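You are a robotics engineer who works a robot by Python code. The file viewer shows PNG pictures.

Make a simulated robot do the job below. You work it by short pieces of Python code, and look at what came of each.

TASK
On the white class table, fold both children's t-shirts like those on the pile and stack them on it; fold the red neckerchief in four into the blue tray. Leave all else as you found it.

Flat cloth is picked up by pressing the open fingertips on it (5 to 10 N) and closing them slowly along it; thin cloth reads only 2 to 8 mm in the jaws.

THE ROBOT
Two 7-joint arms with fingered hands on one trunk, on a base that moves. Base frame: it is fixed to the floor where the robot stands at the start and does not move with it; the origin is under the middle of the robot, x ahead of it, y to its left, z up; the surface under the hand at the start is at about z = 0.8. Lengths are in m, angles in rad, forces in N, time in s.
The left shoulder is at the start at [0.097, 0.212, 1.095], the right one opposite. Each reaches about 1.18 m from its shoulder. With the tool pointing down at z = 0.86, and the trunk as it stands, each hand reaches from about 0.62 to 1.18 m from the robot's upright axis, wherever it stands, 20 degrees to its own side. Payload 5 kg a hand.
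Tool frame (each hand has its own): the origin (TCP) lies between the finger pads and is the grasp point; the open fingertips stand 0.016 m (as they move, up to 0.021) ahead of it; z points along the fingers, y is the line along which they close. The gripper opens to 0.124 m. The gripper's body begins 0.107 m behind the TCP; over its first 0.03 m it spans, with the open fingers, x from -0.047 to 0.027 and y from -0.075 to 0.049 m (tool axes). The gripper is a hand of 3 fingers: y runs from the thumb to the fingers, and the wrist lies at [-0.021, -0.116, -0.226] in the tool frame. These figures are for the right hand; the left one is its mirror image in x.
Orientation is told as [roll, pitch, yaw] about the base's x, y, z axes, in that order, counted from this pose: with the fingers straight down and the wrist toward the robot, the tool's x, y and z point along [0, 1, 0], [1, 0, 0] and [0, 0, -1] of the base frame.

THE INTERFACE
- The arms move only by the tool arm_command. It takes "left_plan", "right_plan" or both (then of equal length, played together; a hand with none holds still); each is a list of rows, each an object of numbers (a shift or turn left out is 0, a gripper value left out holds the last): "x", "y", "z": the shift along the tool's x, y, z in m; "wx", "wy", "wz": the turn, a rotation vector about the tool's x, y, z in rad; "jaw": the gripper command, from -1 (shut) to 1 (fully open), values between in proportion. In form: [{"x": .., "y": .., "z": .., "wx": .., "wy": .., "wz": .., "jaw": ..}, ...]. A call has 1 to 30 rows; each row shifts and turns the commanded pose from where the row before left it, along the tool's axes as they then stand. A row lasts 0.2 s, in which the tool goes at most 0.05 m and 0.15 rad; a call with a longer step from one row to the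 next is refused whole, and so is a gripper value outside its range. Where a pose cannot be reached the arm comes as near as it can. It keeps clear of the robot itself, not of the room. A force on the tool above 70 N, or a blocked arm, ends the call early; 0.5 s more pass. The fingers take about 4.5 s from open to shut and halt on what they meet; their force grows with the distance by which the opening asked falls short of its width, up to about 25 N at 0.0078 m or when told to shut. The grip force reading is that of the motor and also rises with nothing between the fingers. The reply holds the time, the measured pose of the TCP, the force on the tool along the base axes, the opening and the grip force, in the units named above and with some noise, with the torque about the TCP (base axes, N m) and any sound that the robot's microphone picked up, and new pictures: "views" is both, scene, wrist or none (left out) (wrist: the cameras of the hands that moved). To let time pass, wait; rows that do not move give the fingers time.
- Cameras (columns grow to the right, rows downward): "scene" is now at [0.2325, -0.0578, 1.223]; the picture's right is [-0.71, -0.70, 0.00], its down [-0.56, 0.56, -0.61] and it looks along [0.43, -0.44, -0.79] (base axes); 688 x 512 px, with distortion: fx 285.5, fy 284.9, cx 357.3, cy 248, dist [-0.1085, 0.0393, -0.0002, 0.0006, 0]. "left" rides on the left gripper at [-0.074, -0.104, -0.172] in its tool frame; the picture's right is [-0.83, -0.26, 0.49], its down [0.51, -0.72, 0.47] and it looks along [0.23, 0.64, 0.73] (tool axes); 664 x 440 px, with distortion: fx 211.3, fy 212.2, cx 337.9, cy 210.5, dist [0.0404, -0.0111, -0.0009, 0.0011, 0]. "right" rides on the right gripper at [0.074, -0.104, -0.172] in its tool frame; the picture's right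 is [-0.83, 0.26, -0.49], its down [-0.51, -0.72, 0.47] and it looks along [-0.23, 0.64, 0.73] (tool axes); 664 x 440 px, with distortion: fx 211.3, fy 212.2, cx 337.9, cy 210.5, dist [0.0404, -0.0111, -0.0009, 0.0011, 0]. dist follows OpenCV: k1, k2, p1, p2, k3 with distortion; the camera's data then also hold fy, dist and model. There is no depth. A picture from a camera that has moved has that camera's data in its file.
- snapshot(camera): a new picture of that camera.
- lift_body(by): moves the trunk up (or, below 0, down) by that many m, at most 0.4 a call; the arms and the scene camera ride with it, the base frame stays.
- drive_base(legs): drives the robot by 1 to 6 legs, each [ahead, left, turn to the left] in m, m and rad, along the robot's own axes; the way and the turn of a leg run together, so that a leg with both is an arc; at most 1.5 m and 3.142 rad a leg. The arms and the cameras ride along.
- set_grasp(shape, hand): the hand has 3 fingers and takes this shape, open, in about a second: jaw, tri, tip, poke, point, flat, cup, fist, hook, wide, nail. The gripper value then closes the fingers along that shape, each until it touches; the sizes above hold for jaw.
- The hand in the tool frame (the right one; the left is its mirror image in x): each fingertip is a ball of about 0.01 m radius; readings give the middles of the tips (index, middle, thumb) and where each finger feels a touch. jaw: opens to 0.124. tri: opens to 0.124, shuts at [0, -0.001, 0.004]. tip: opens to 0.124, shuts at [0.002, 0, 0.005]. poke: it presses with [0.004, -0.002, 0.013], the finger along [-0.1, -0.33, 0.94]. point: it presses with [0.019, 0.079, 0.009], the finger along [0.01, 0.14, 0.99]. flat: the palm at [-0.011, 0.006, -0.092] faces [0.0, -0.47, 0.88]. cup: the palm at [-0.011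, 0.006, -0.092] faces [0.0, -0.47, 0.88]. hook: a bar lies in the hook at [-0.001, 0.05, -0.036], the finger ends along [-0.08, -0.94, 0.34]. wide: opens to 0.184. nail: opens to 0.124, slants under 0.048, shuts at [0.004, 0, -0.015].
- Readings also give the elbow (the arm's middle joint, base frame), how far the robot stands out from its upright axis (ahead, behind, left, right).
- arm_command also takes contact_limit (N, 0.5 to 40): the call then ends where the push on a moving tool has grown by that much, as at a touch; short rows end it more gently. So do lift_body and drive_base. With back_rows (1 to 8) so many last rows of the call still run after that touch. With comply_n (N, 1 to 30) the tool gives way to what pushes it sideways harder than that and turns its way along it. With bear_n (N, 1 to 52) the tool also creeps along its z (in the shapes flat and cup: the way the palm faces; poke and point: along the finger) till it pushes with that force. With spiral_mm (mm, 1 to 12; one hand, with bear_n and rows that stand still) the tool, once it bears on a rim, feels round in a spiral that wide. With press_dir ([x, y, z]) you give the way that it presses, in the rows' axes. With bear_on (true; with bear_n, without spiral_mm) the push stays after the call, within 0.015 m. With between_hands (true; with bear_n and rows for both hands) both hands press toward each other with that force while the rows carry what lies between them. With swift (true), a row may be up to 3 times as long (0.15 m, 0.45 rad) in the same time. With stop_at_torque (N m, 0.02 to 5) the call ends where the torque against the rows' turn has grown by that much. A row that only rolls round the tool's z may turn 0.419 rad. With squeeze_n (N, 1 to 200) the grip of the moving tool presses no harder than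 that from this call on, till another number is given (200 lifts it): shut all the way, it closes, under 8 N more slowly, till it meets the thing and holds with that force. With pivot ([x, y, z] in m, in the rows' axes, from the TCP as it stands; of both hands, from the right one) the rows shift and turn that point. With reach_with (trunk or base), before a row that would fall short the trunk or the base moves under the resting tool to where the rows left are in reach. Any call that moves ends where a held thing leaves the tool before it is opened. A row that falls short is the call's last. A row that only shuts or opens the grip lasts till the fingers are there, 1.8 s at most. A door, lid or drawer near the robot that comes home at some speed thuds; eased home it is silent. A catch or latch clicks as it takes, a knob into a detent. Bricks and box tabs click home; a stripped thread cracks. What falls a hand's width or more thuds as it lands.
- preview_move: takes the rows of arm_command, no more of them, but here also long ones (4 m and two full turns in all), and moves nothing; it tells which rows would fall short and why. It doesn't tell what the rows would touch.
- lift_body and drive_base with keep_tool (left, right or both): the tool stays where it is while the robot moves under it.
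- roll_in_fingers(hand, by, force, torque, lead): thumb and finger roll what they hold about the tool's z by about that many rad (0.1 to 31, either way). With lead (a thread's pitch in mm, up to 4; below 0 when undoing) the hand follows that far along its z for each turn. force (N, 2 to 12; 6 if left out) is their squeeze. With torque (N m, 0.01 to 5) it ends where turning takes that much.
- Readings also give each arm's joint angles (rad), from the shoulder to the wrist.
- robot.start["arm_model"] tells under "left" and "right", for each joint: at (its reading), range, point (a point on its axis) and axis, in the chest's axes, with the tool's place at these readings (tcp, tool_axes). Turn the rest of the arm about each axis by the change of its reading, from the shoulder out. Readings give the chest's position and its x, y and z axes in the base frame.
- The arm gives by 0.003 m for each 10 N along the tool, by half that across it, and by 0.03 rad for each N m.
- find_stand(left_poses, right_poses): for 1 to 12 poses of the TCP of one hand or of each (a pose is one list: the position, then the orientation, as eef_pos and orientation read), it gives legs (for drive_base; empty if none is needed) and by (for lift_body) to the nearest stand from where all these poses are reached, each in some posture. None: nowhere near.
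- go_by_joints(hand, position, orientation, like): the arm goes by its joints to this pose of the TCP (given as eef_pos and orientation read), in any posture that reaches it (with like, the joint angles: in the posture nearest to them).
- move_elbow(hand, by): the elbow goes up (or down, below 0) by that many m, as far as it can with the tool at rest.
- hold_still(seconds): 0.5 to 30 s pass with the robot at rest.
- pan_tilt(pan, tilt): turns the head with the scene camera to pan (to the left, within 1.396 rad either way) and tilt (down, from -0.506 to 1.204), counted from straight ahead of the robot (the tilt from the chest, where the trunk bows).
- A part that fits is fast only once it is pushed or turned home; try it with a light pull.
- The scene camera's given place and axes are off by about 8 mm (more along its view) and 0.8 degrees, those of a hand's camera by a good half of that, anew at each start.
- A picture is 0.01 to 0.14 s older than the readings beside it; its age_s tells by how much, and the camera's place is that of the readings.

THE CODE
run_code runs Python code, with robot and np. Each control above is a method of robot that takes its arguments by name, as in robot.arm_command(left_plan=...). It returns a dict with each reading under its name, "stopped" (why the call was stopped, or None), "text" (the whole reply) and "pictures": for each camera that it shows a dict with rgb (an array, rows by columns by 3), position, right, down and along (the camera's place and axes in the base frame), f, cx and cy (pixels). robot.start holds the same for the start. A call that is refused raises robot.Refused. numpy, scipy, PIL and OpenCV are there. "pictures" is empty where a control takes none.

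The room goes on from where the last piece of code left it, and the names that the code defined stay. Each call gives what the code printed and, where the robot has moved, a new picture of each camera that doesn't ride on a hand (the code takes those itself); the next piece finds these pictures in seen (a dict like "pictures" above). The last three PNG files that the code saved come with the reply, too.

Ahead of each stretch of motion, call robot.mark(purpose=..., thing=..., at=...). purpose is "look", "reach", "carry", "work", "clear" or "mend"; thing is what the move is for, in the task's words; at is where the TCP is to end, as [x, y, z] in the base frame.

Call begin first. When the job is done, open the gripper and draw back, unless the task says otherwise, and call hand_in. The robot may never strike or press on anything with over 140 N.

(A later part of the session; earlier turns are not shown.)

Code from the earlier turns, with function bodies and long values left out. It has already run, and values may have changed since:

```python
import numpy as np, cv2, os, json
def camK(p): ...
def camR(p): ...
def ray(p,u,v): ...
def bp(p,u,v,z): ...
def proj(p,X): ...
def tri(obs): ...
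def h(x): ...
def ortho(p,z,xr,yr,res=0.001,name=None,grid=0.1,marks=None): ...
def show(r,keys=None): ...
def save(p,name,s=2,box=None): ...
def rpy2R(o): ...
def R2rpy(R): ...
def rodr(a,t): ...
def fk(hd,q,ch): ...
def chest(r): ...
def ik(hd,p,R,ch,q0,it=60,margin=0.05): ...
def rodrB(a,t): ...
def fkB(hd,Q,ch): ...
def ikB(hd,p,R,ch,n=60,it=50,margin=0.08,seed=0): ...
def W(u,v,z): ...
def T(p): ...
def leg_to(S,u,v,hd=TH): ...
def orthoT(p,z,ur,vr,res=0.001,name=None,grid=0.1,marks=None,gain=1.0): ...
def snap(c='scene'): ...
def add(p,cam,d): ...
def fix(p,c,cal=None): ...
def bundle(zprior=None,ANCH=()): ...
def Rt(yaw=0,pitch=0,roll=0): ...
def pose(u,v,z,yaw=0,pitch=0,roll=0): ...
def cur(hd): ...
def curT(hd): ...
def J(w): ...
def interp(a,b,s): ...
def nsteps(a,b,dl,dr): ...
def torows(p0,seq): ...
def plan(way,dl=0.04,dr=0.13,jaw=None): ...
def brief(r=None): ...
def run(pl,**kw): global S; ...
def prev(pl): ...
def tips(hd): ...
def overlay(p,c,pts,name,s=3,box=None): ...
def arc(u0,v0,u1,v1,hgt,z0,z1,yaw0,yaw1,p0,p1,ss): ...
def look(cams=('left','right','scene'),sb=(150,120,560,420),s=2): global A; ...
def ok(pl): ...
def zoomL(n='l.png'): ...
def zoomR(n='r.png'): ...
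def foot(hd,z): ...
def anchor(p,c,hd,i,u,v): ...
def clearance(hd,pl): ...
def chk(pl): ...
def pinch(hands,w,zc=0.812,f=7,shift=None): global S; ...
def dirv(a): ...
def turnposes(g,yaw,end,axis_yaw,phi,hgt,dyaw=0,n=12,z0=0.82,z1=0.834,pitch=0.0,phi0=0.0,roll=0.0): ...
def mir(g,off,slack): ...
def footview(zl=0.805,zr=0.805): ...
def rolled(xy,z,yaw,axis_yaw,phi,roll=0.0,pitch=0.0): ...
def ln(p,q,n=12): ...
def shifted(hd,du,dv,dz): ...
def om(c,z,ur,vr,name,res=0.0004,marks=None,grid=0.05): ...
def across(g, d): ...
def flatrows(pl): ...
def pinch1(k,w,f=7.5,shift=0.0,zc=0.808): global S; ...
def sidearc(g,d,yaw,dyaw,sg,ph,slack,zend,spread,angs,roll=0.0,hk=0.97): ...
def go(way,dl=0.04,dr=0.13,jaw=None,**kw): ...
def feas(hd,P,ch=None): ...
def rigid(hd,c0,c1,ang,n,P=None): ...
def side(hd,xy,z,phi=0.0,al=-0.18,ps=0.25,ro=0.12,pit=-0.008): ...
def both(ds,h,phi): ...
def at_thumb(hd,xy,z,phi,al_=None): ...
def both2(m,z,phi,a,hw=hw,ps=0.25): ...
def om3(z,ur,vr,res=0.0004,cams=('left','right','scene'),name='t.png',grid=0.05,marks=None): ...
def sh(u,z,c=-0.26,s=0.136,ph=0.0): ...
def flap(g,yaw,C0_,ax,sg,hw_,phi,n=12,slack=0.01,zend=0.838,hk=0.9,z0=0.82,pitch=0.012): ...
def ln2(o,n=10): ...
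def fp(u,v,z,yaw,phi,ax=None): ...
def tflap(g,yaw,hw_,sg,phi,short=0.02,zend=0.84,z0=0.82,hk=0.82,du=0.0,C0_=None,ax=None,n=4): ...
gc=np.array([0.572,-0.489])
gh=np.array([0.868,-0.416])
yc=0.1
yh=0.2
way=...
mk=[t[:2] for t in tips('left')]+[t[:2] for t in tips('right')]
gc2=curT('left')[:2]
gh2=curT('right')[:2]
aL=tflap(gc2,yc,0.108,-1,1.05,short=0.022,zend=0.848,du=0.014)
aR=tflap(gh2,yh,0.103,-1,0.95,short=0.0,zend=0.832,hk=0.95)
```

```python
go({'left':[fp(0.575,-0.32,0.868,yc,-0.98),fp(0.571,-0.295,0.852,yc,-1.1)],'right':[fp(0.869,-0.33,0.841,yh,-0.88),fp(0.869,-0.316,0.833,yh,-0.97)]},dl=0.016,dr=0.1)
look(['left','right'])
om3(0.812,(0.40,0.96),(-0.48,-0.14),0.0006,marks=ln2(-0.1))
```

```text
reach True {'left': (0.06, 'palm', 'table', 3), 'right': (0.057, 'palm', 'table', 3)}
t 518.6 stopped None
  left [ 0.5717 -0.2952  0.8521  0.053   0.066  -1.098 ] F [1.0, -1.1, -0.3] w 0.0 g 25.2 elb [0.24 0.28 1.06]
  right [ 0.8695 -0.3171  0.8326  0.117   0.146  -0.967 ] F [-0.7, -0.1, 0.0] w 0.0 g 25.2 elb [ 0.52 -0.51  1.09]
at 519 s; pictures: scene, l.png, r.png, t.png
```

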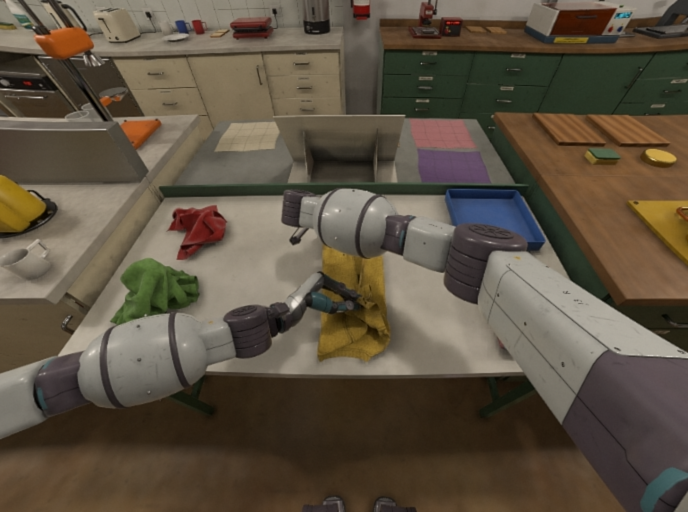

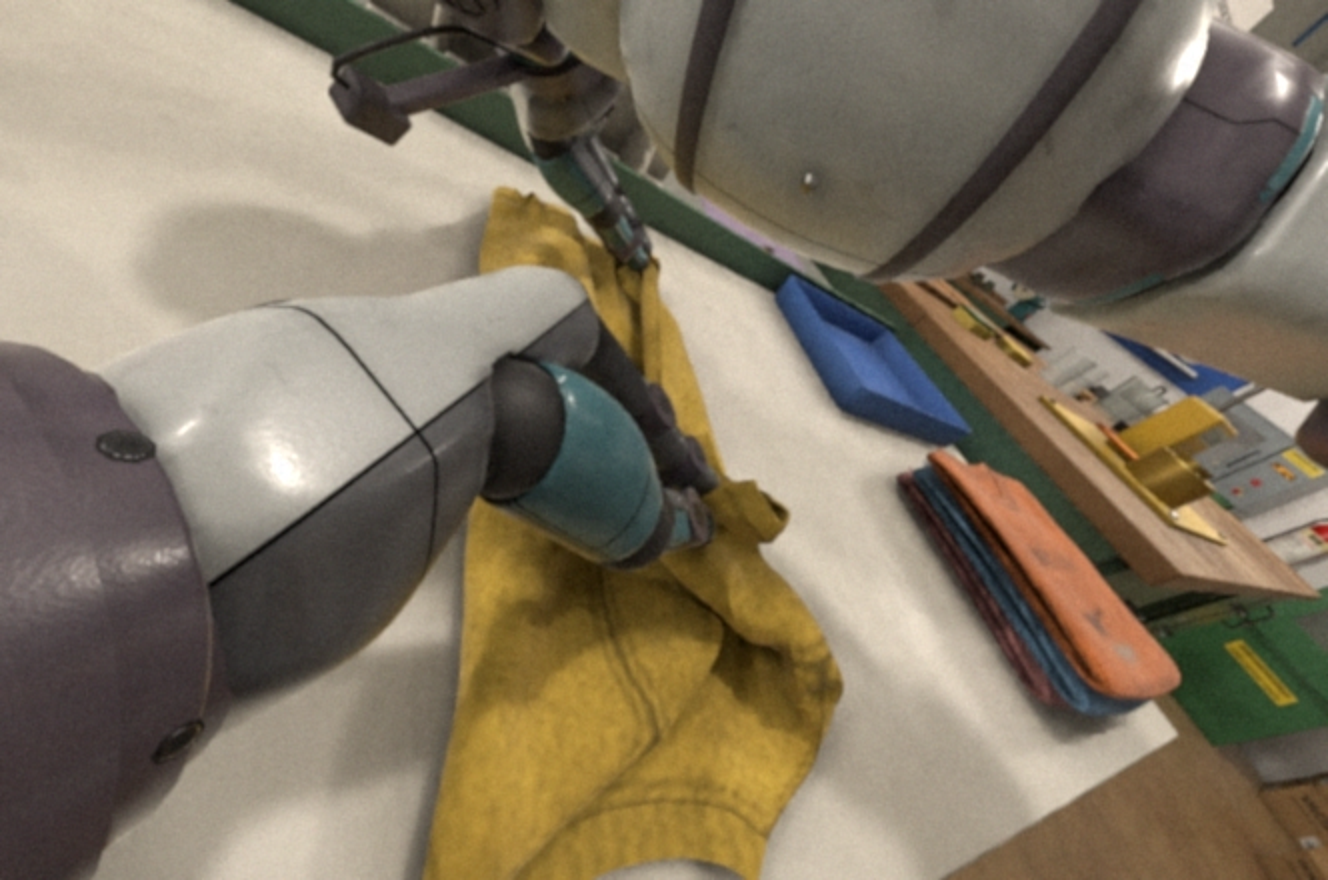

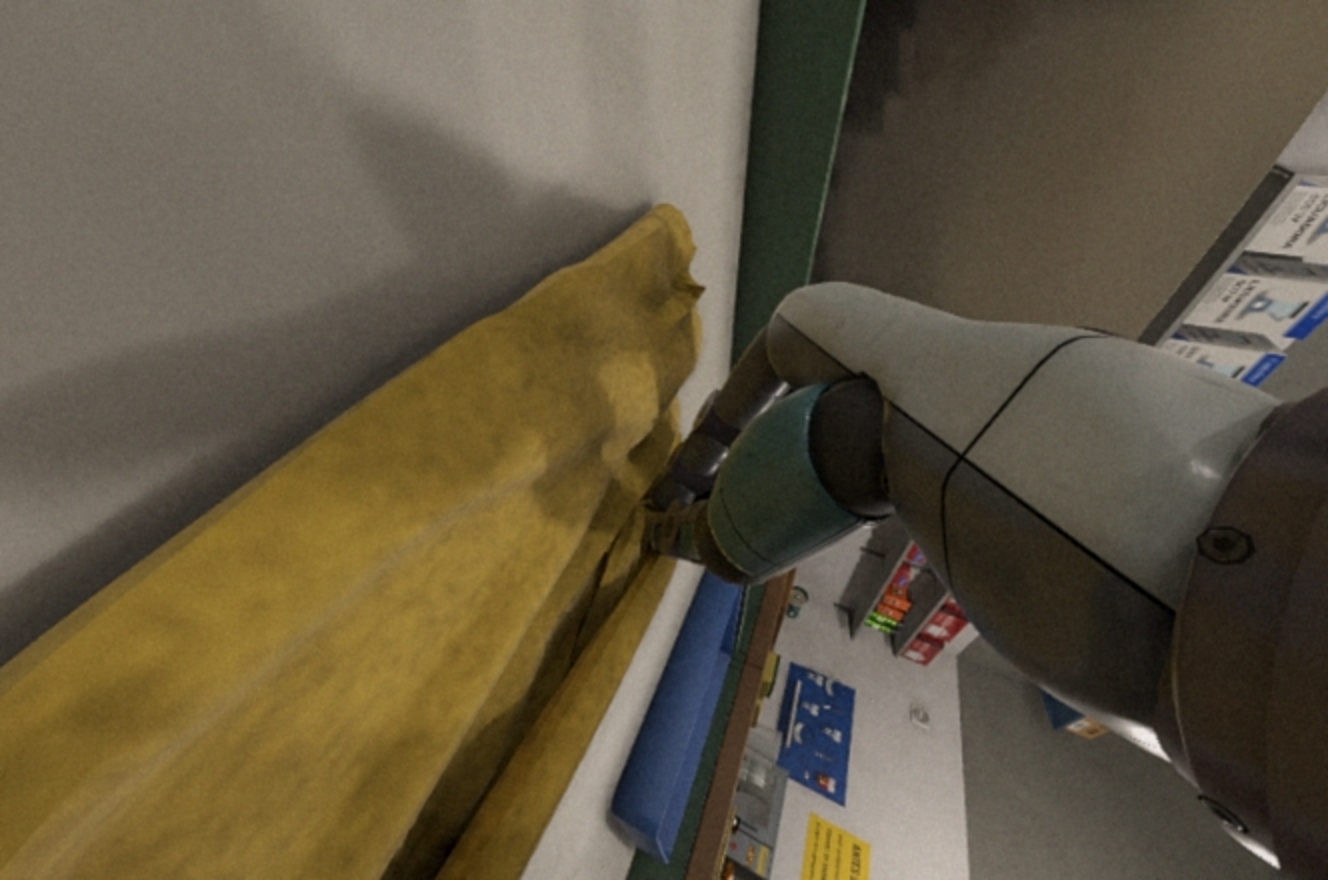

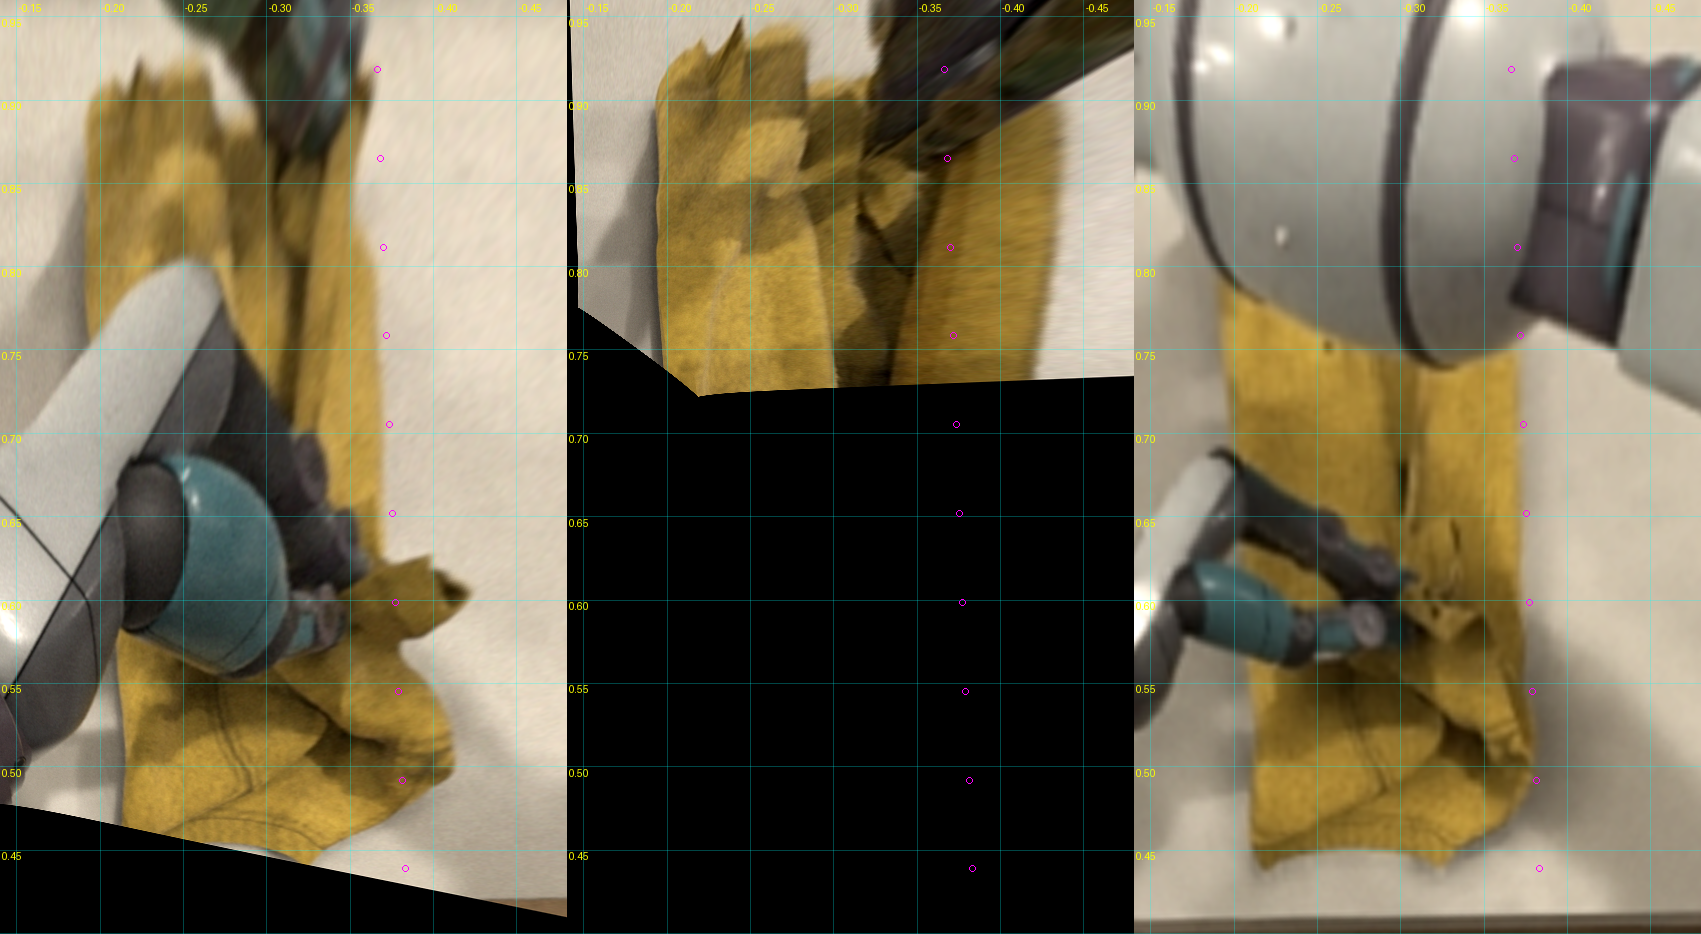

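```python
robot.mark(purpose='clear',thing='yellow t-shirt',at=[float(x) for x in W(0.56,-0.31,0.89)])
go({'left':[fp(0.566,-0.287,0.843,yc,-1.12)],'right':[fp(0.867,-0.317,0.829,yh,-0.97)]},dl=0.01,dr=0.1)
S=robot.arm_command(left_plan=[{'jaw':J(0.04)}]*2,right_plan=[{'jaw':J(0.04)}]*2); brief()
assert min(S['left_gripper_width'],S['right_gripper_width'])>0.03
go({'left':[fp(0.562,-0.265,0.85,yc,-1.05),fp(0.56,-0.255,0.882,yc,-0.75),fp(0.555,-0.30,0.905,yc,-0.3)],
    'right':[fp(0.87,-0.298,0.84,yh,-0.9),fp(0.87,-0.29,0.872,yh,-0.6),fp(0.85,-0.335,0.892,0.35,-0.15)]},dl=0.018,dr=0.13)
look(['left','right'])
om3(0.812,(0.40,0.96),(-0.48,-0.14),0.0006,marks=ln2(-0.1))
```

```text
reach True {'left': (0.049, 'palm', 'table', 1), 'right': (0.053, 'palm', 'table', 1)}
t 520.3 stopped None
  left [ 0.5657 -0.2871  0.8443  0.055   0.058  -1.12  ] F [1.2, -1.3, 0.0] w 0.0 g 24.9 elb [0.22 0.28 1.05]
  right [ 0.8665 -0.3172  0.8297  0.122   0.142  -0.967 ] F [-0.8, 0.5, 0.3] w 0.0 g 25.6 elb [ 0.51 -0.52  1.09]
t 521.7 stopped None
  left [ 0.5655 -0.2869  0.8443  0.053   0.058  -1.121 ] F [0.3, -0.6, -0.3] w 0.0414 g 0.0 elb [0.22 0.28 1.05]
  right [ 0.8665 -0.3171  0.8296  0.122   0.142  -0.967 ] F [0.0, -0.1, 0.0] w 0.0407 g 0.1 elb [ 0.51 -0.52  1.09]
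reach True {'left': (0.057, 'palm', 'table', 0), 'right': (0.062, 'palm', 'table', 0)}
t 524.7 stopped None
  left [ 0.5561 -0.3023  0.9041  0.101   0.036  -0.295 ] F [0.3, -0.2, -0.2] w 0.0414 g 0.0 elb [0.41 0.21 1.13]
  right [ 0.8507 -0.3354  0.8921  0.35    0.061  -0.145 ] F [0.1, -0.1, 0.1] w 0.0407 g 0.1 elb [ 0.47 -0.7   1.08]
at 525 s; pictures: scene, l.png, r.png, t.png
```

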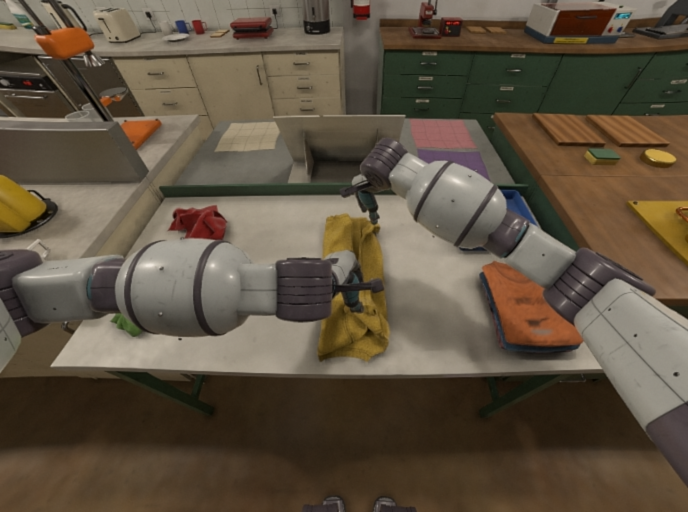

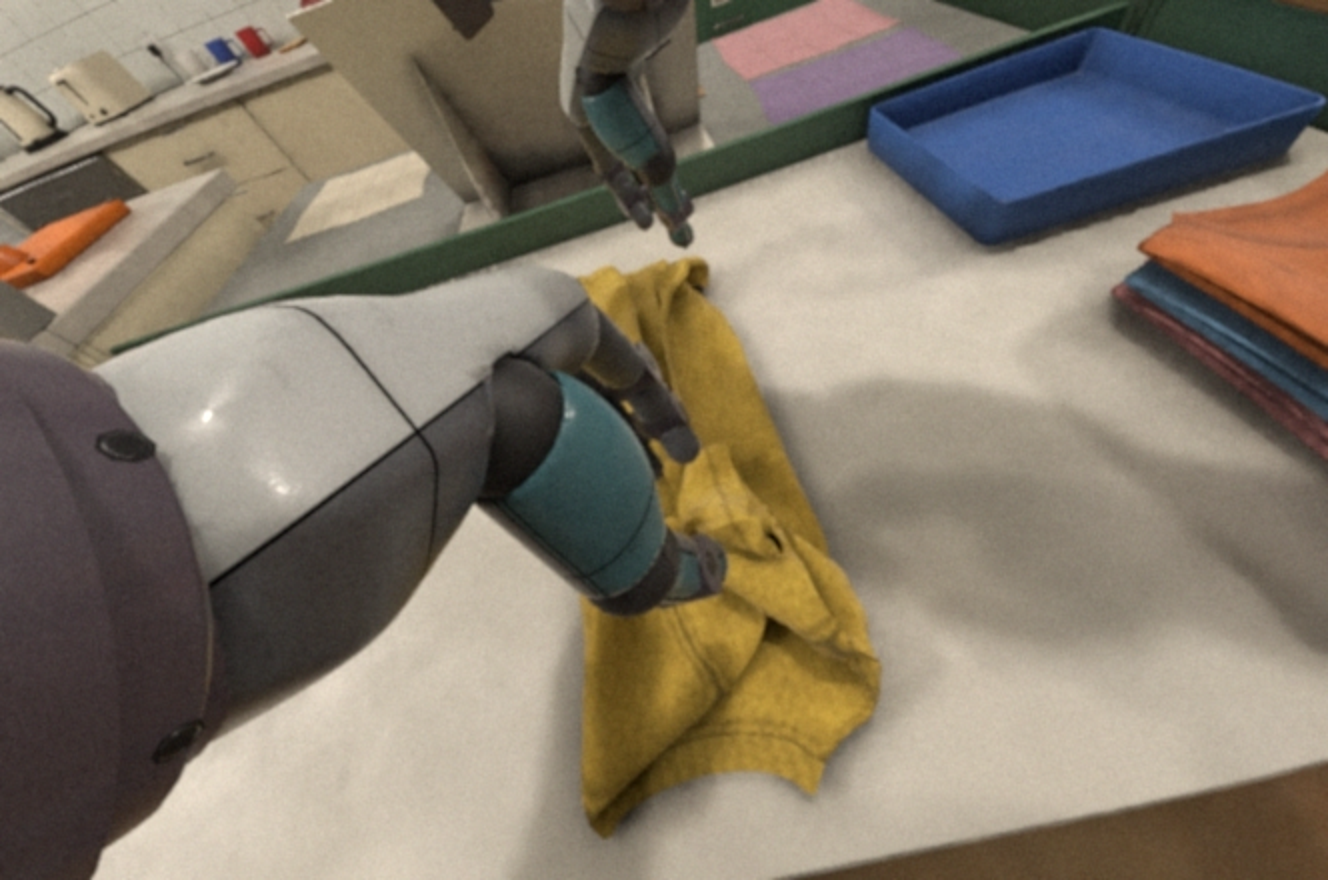

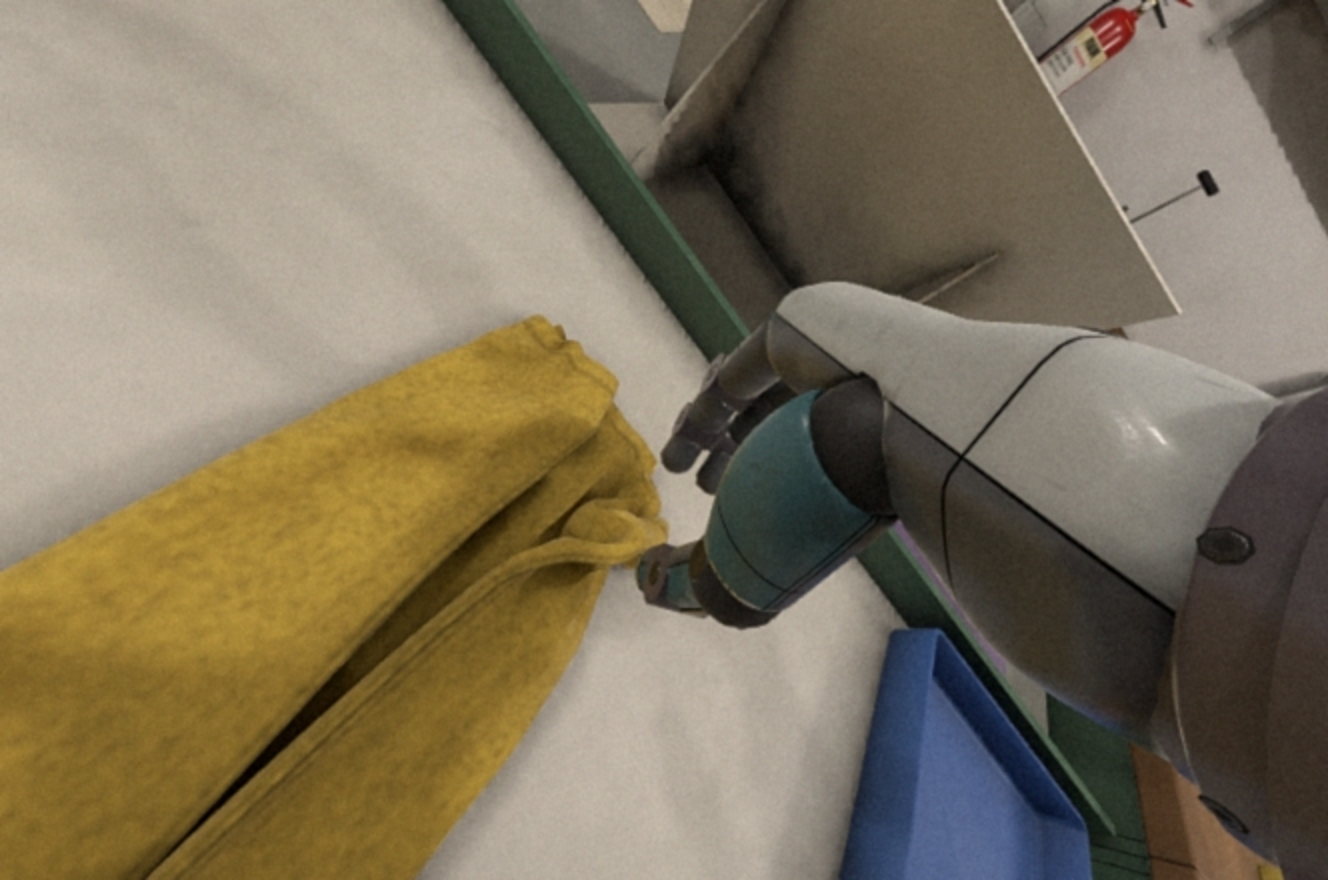

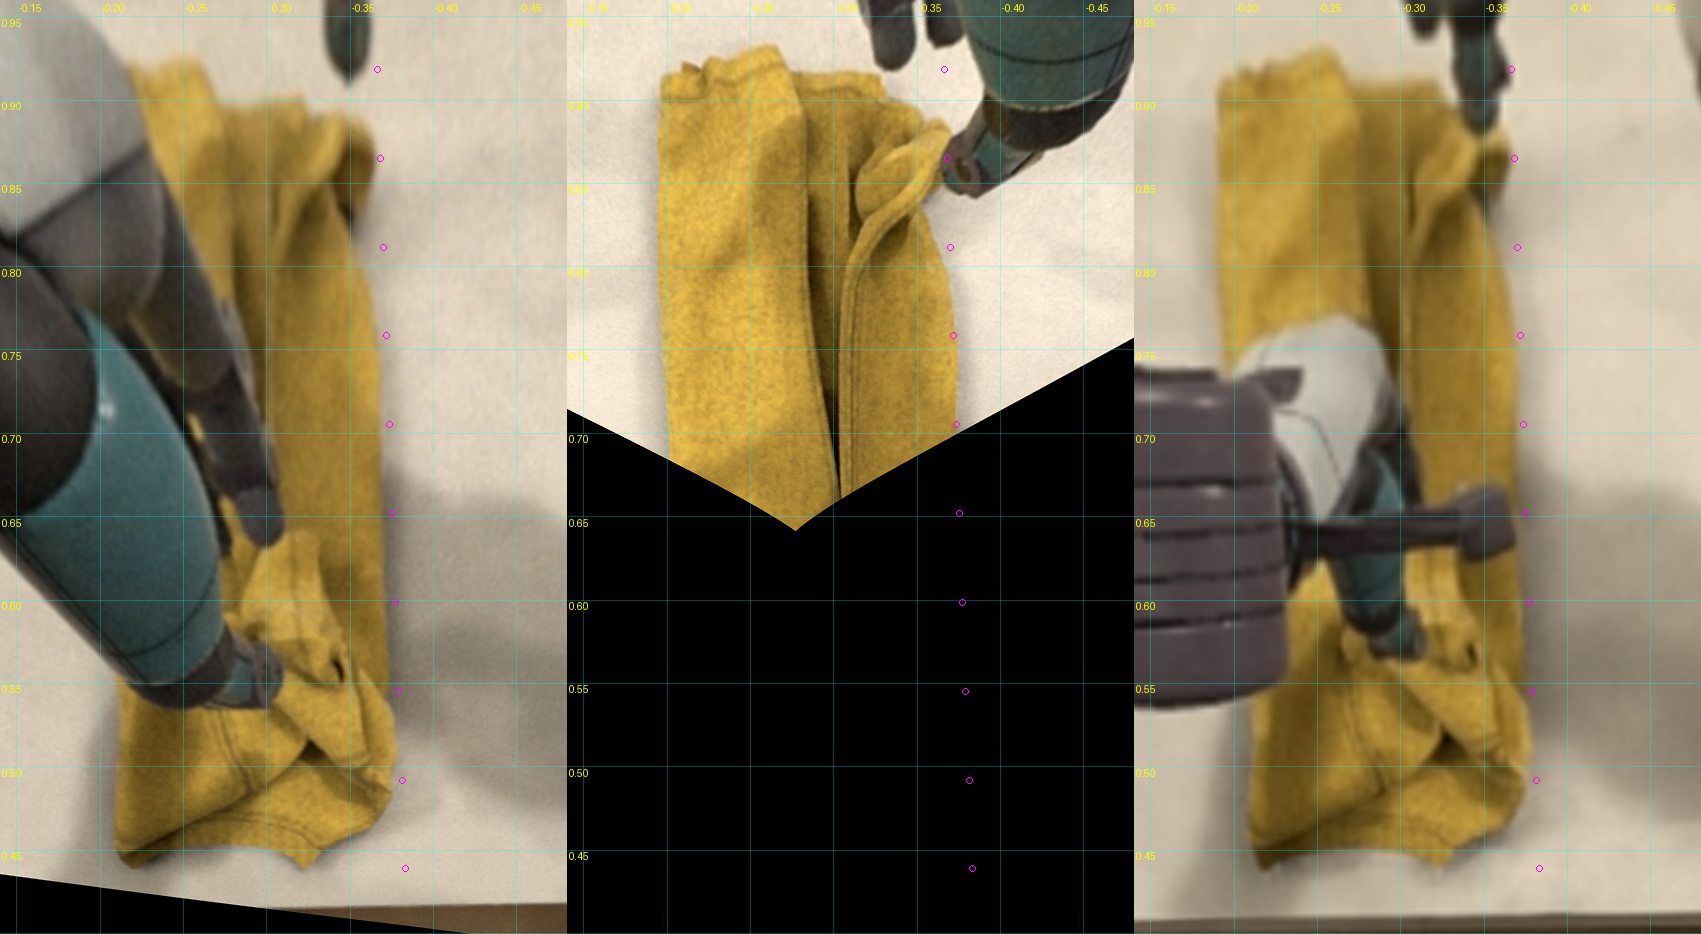

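```python
robot.mark(purpose='work',thing='yellow t-shirt',at=[float(x) for x in W(0.935,-0.31,0.83)])
go({'left':[pose(0.565,-0.36,0.88,0.0,0.012,0),pose(0.57,-0.368,0.84,0.0,0.012,0),pose(0.56,-0.31,0.84,0.0,0.012,0),pose(0.545,-0.235,0.838,0.0,0.012,0),pose(0.545,-0.21,0.885,-0.1,0.012,0)],
    'right':[pose(0.78,-0.345,0.87,0.25,0.012,0),pose(0.775,-0.348,0.833,0.2,0.012,0),pose(0.85,-0.342,0.831,0.2,0.012,0),pose(0.94,-0.315,0.829,0.2,0.012,0),pose(0.945,-0.315,0.875,0.25,0.012,0)]},dl=[0.03,0.014,0.013,0.013,0.025])
look(['left','right'])
om3(0.812,(0.40,0.96),(-0.48,-0.14),0.0006,marks=ln2(-0.1))
```

```text
reach True {'left': (0.116, 'palm', 'table', 18), 'right': (0.091, 'elbow', 'pile', 5)}
t 530.4 stopped None
  left [ 0.5449 -0.2079  0.8846 -0.1     0.005   0.    ] F [0.1, -0.1, -0.7] w 0.0418 g 0.1 elb [0.38 0.26 1.18]
  right [ 0.9442 -0.3143  0.8751  0.242   0.012   0.002 ] F [0.0, -0.1, -0.1] w 0.0403 g 0.1 elb [ 0.49 -0.64  1.08]
at 530 s; pictures: scene, l.png, r.png, t.png
```

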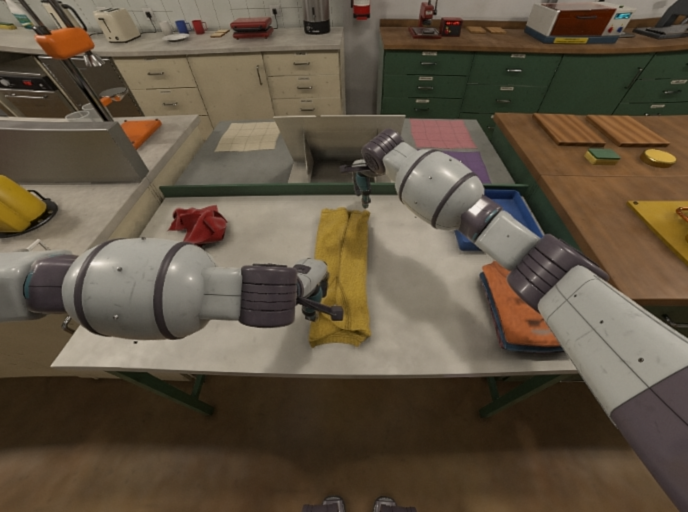

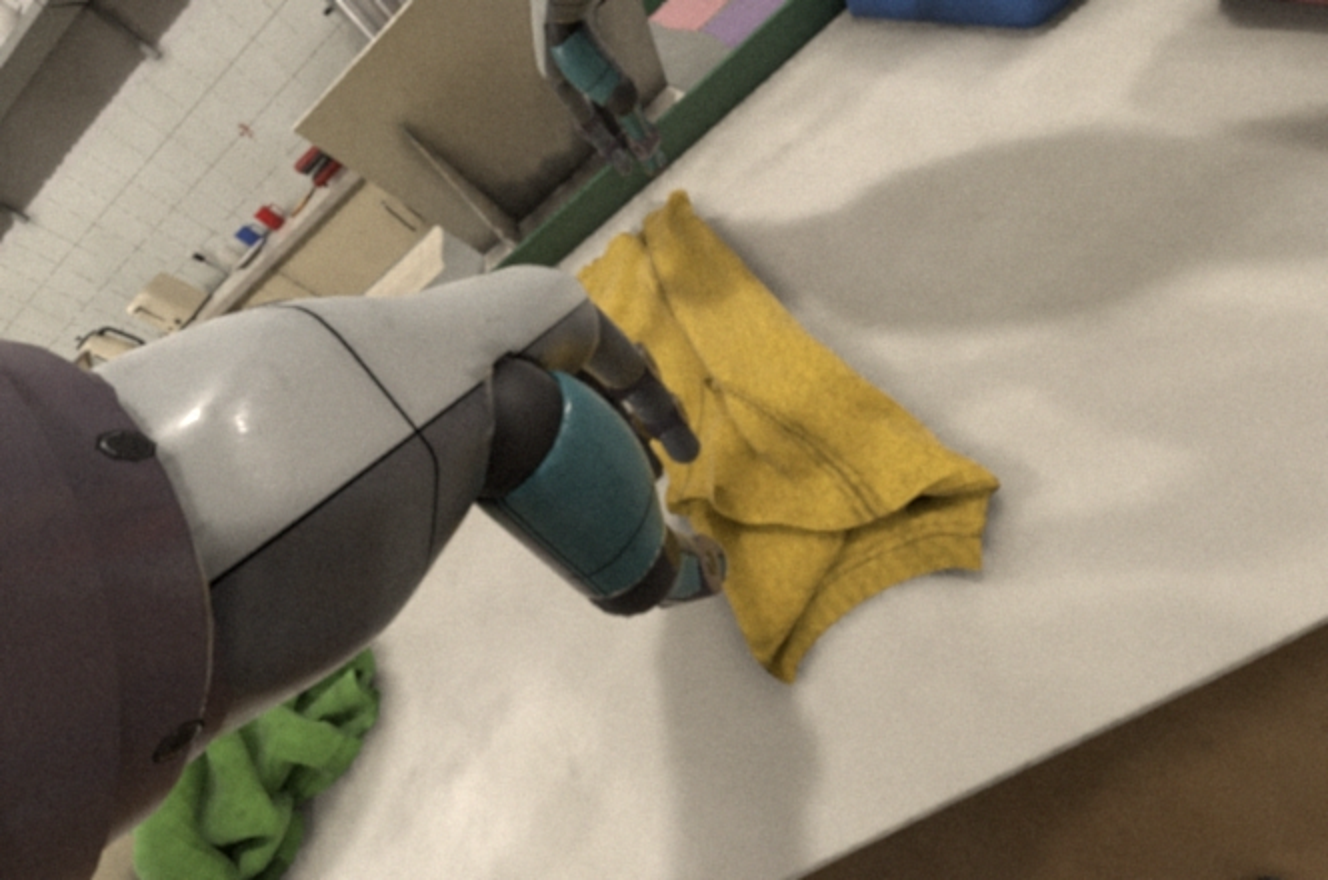

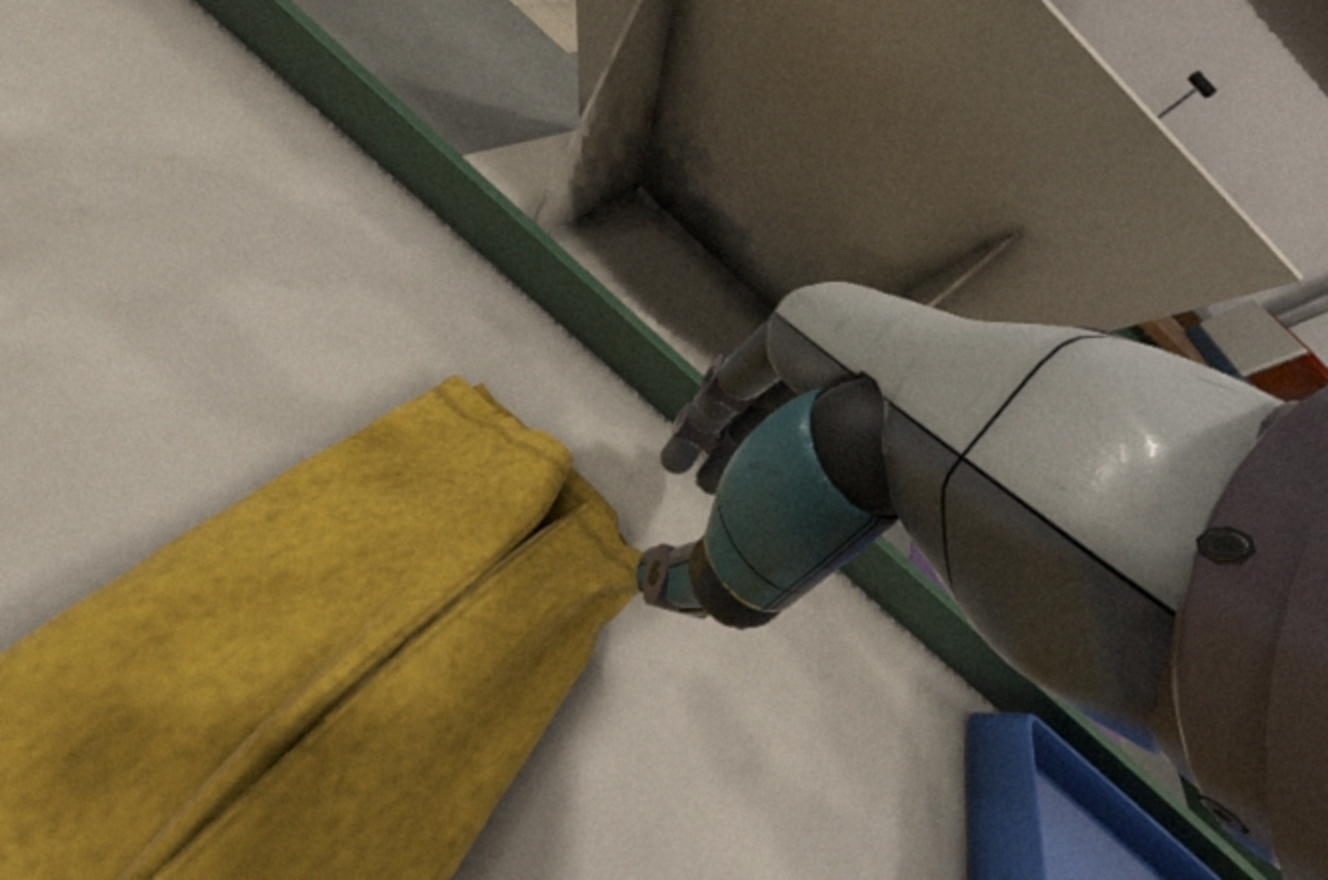

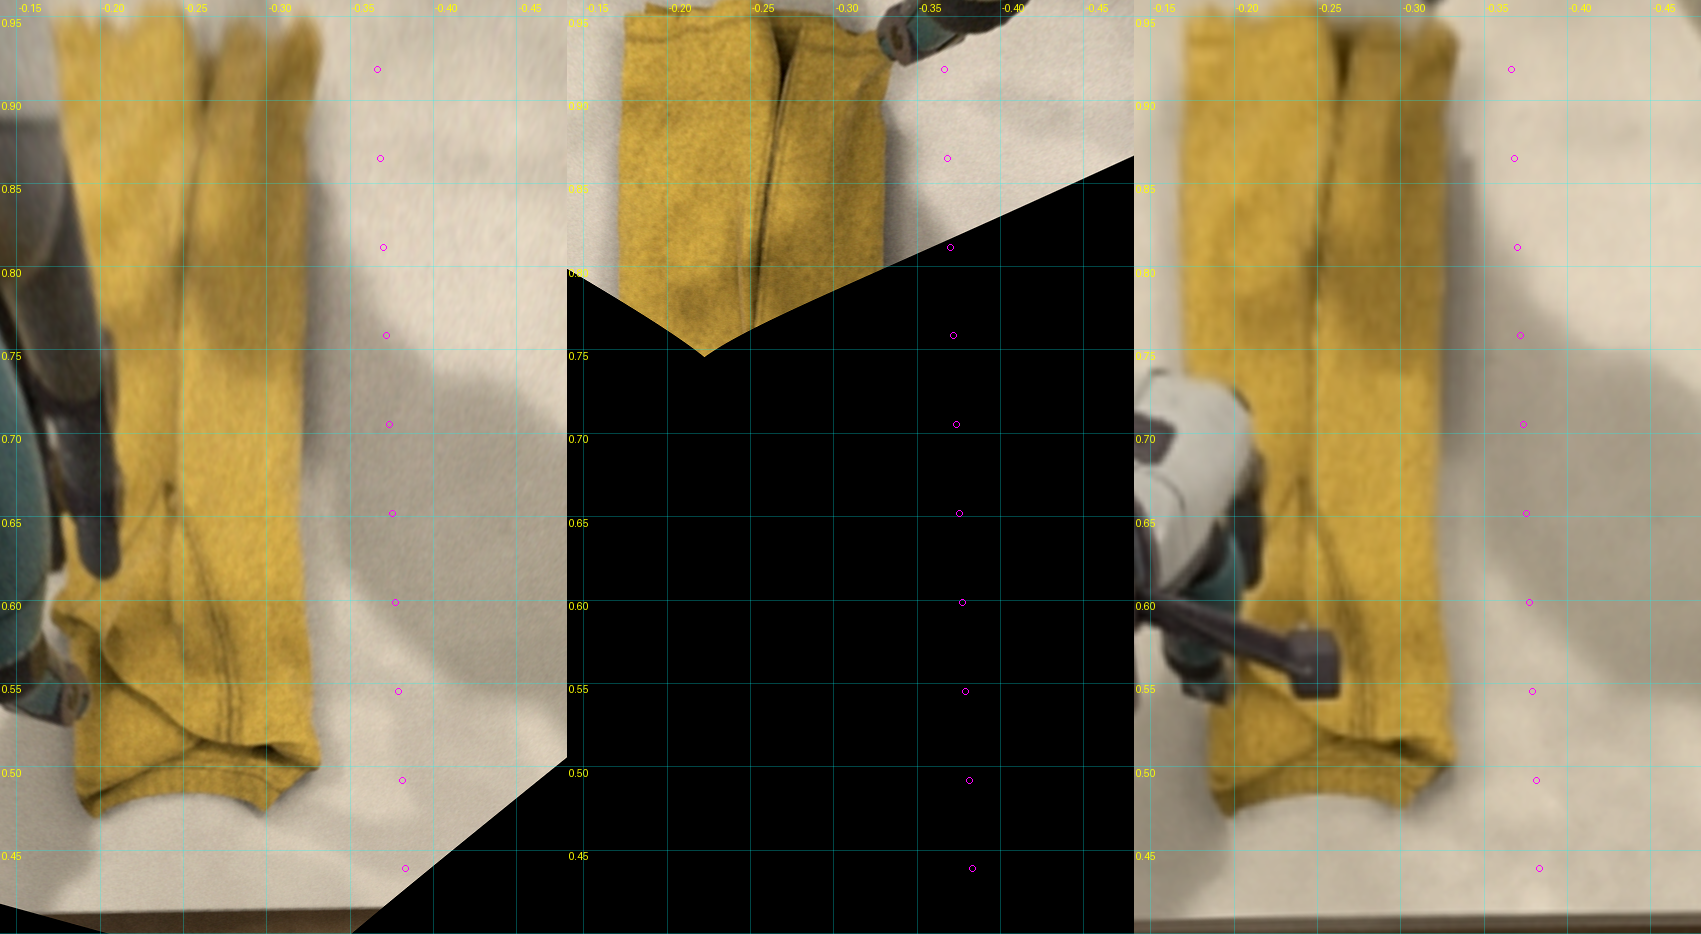

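```python
pL=pose(0.535,-0.253,0.86,-1.45,0.012,0); pR=pose(0.865,-0.256,0.86,1.45,0.012,0)
print(feas('left',pL),feas('right',pR),feas('right',pose(0.73,-0.256,0.82,1.45,0.012,0)),feas('left',pose(0.41,-0.253,0.82,-1.45,0.012,0)))
way={'left':[pose(0.54,-0.24,0.885,-1.0,0.012,0),pL],'right':[pose(0.89,-0.275,0.885,1.05,0.012,0),pR]}
print(chk(plan(way)))
```

```text
(0.38, array([0.25, 0.16, 0.95])) (0.73, array([ 0.53, -0.64,  1.17])) (0.88, array([ 0.45, -0.71,  1.06])) (0.17, array([0.07, 0.08, 0.87]))
reach True {'left': (0.138, 'palm', 'table', 10), 'right': (0.13, 'palm', 'rail', 0)}
True
at 530 s; pictures: scene
```

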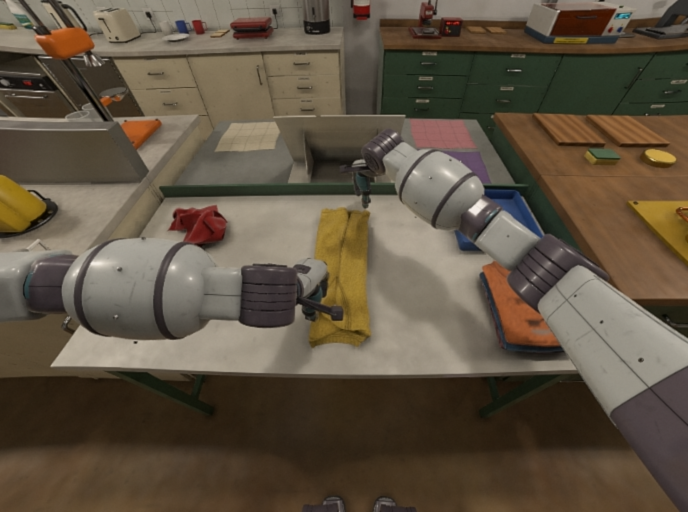

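```python
robot.mark(purpose='work',thing='yellow t-shirt',at=[float(x) for x in W(0.865,-0.256,0.825)])
go(way,jaw={'left':J(0.05),'right':J(0.032)},dr=0.14)
look(['left','right'])
mk=[t[:2] for t in tips('left')]+[t[:2] for t in tips('right')]
om3(0.815,(0.44,0.98),(-0.40,-0.10),0.0006,marks=mk)
```

```text
reach True {'left': (0.138, 'palm', 'table', 10), 'right': (0.13, 'palm', 'rail', 0)}
t 533.1 stopped None
  left [ 0.5347 -0.2532  0.8602 -1.454   0.012  -0.002 ] F [0.4, 0.0, -0.3] w 0.0494 g 0.0 elb [0.44 0.24 1.3 ]
  right [ 0.8657 -0.2564  0.8601  1.454   0.007  -0.005 ] F [0.1, 0.1, 0.0] w 0.0334 g 0.0 elb [ 0.5  -0.62  1.09]
at 533 s; pictures: scene, l.png, r.png, t.png
```

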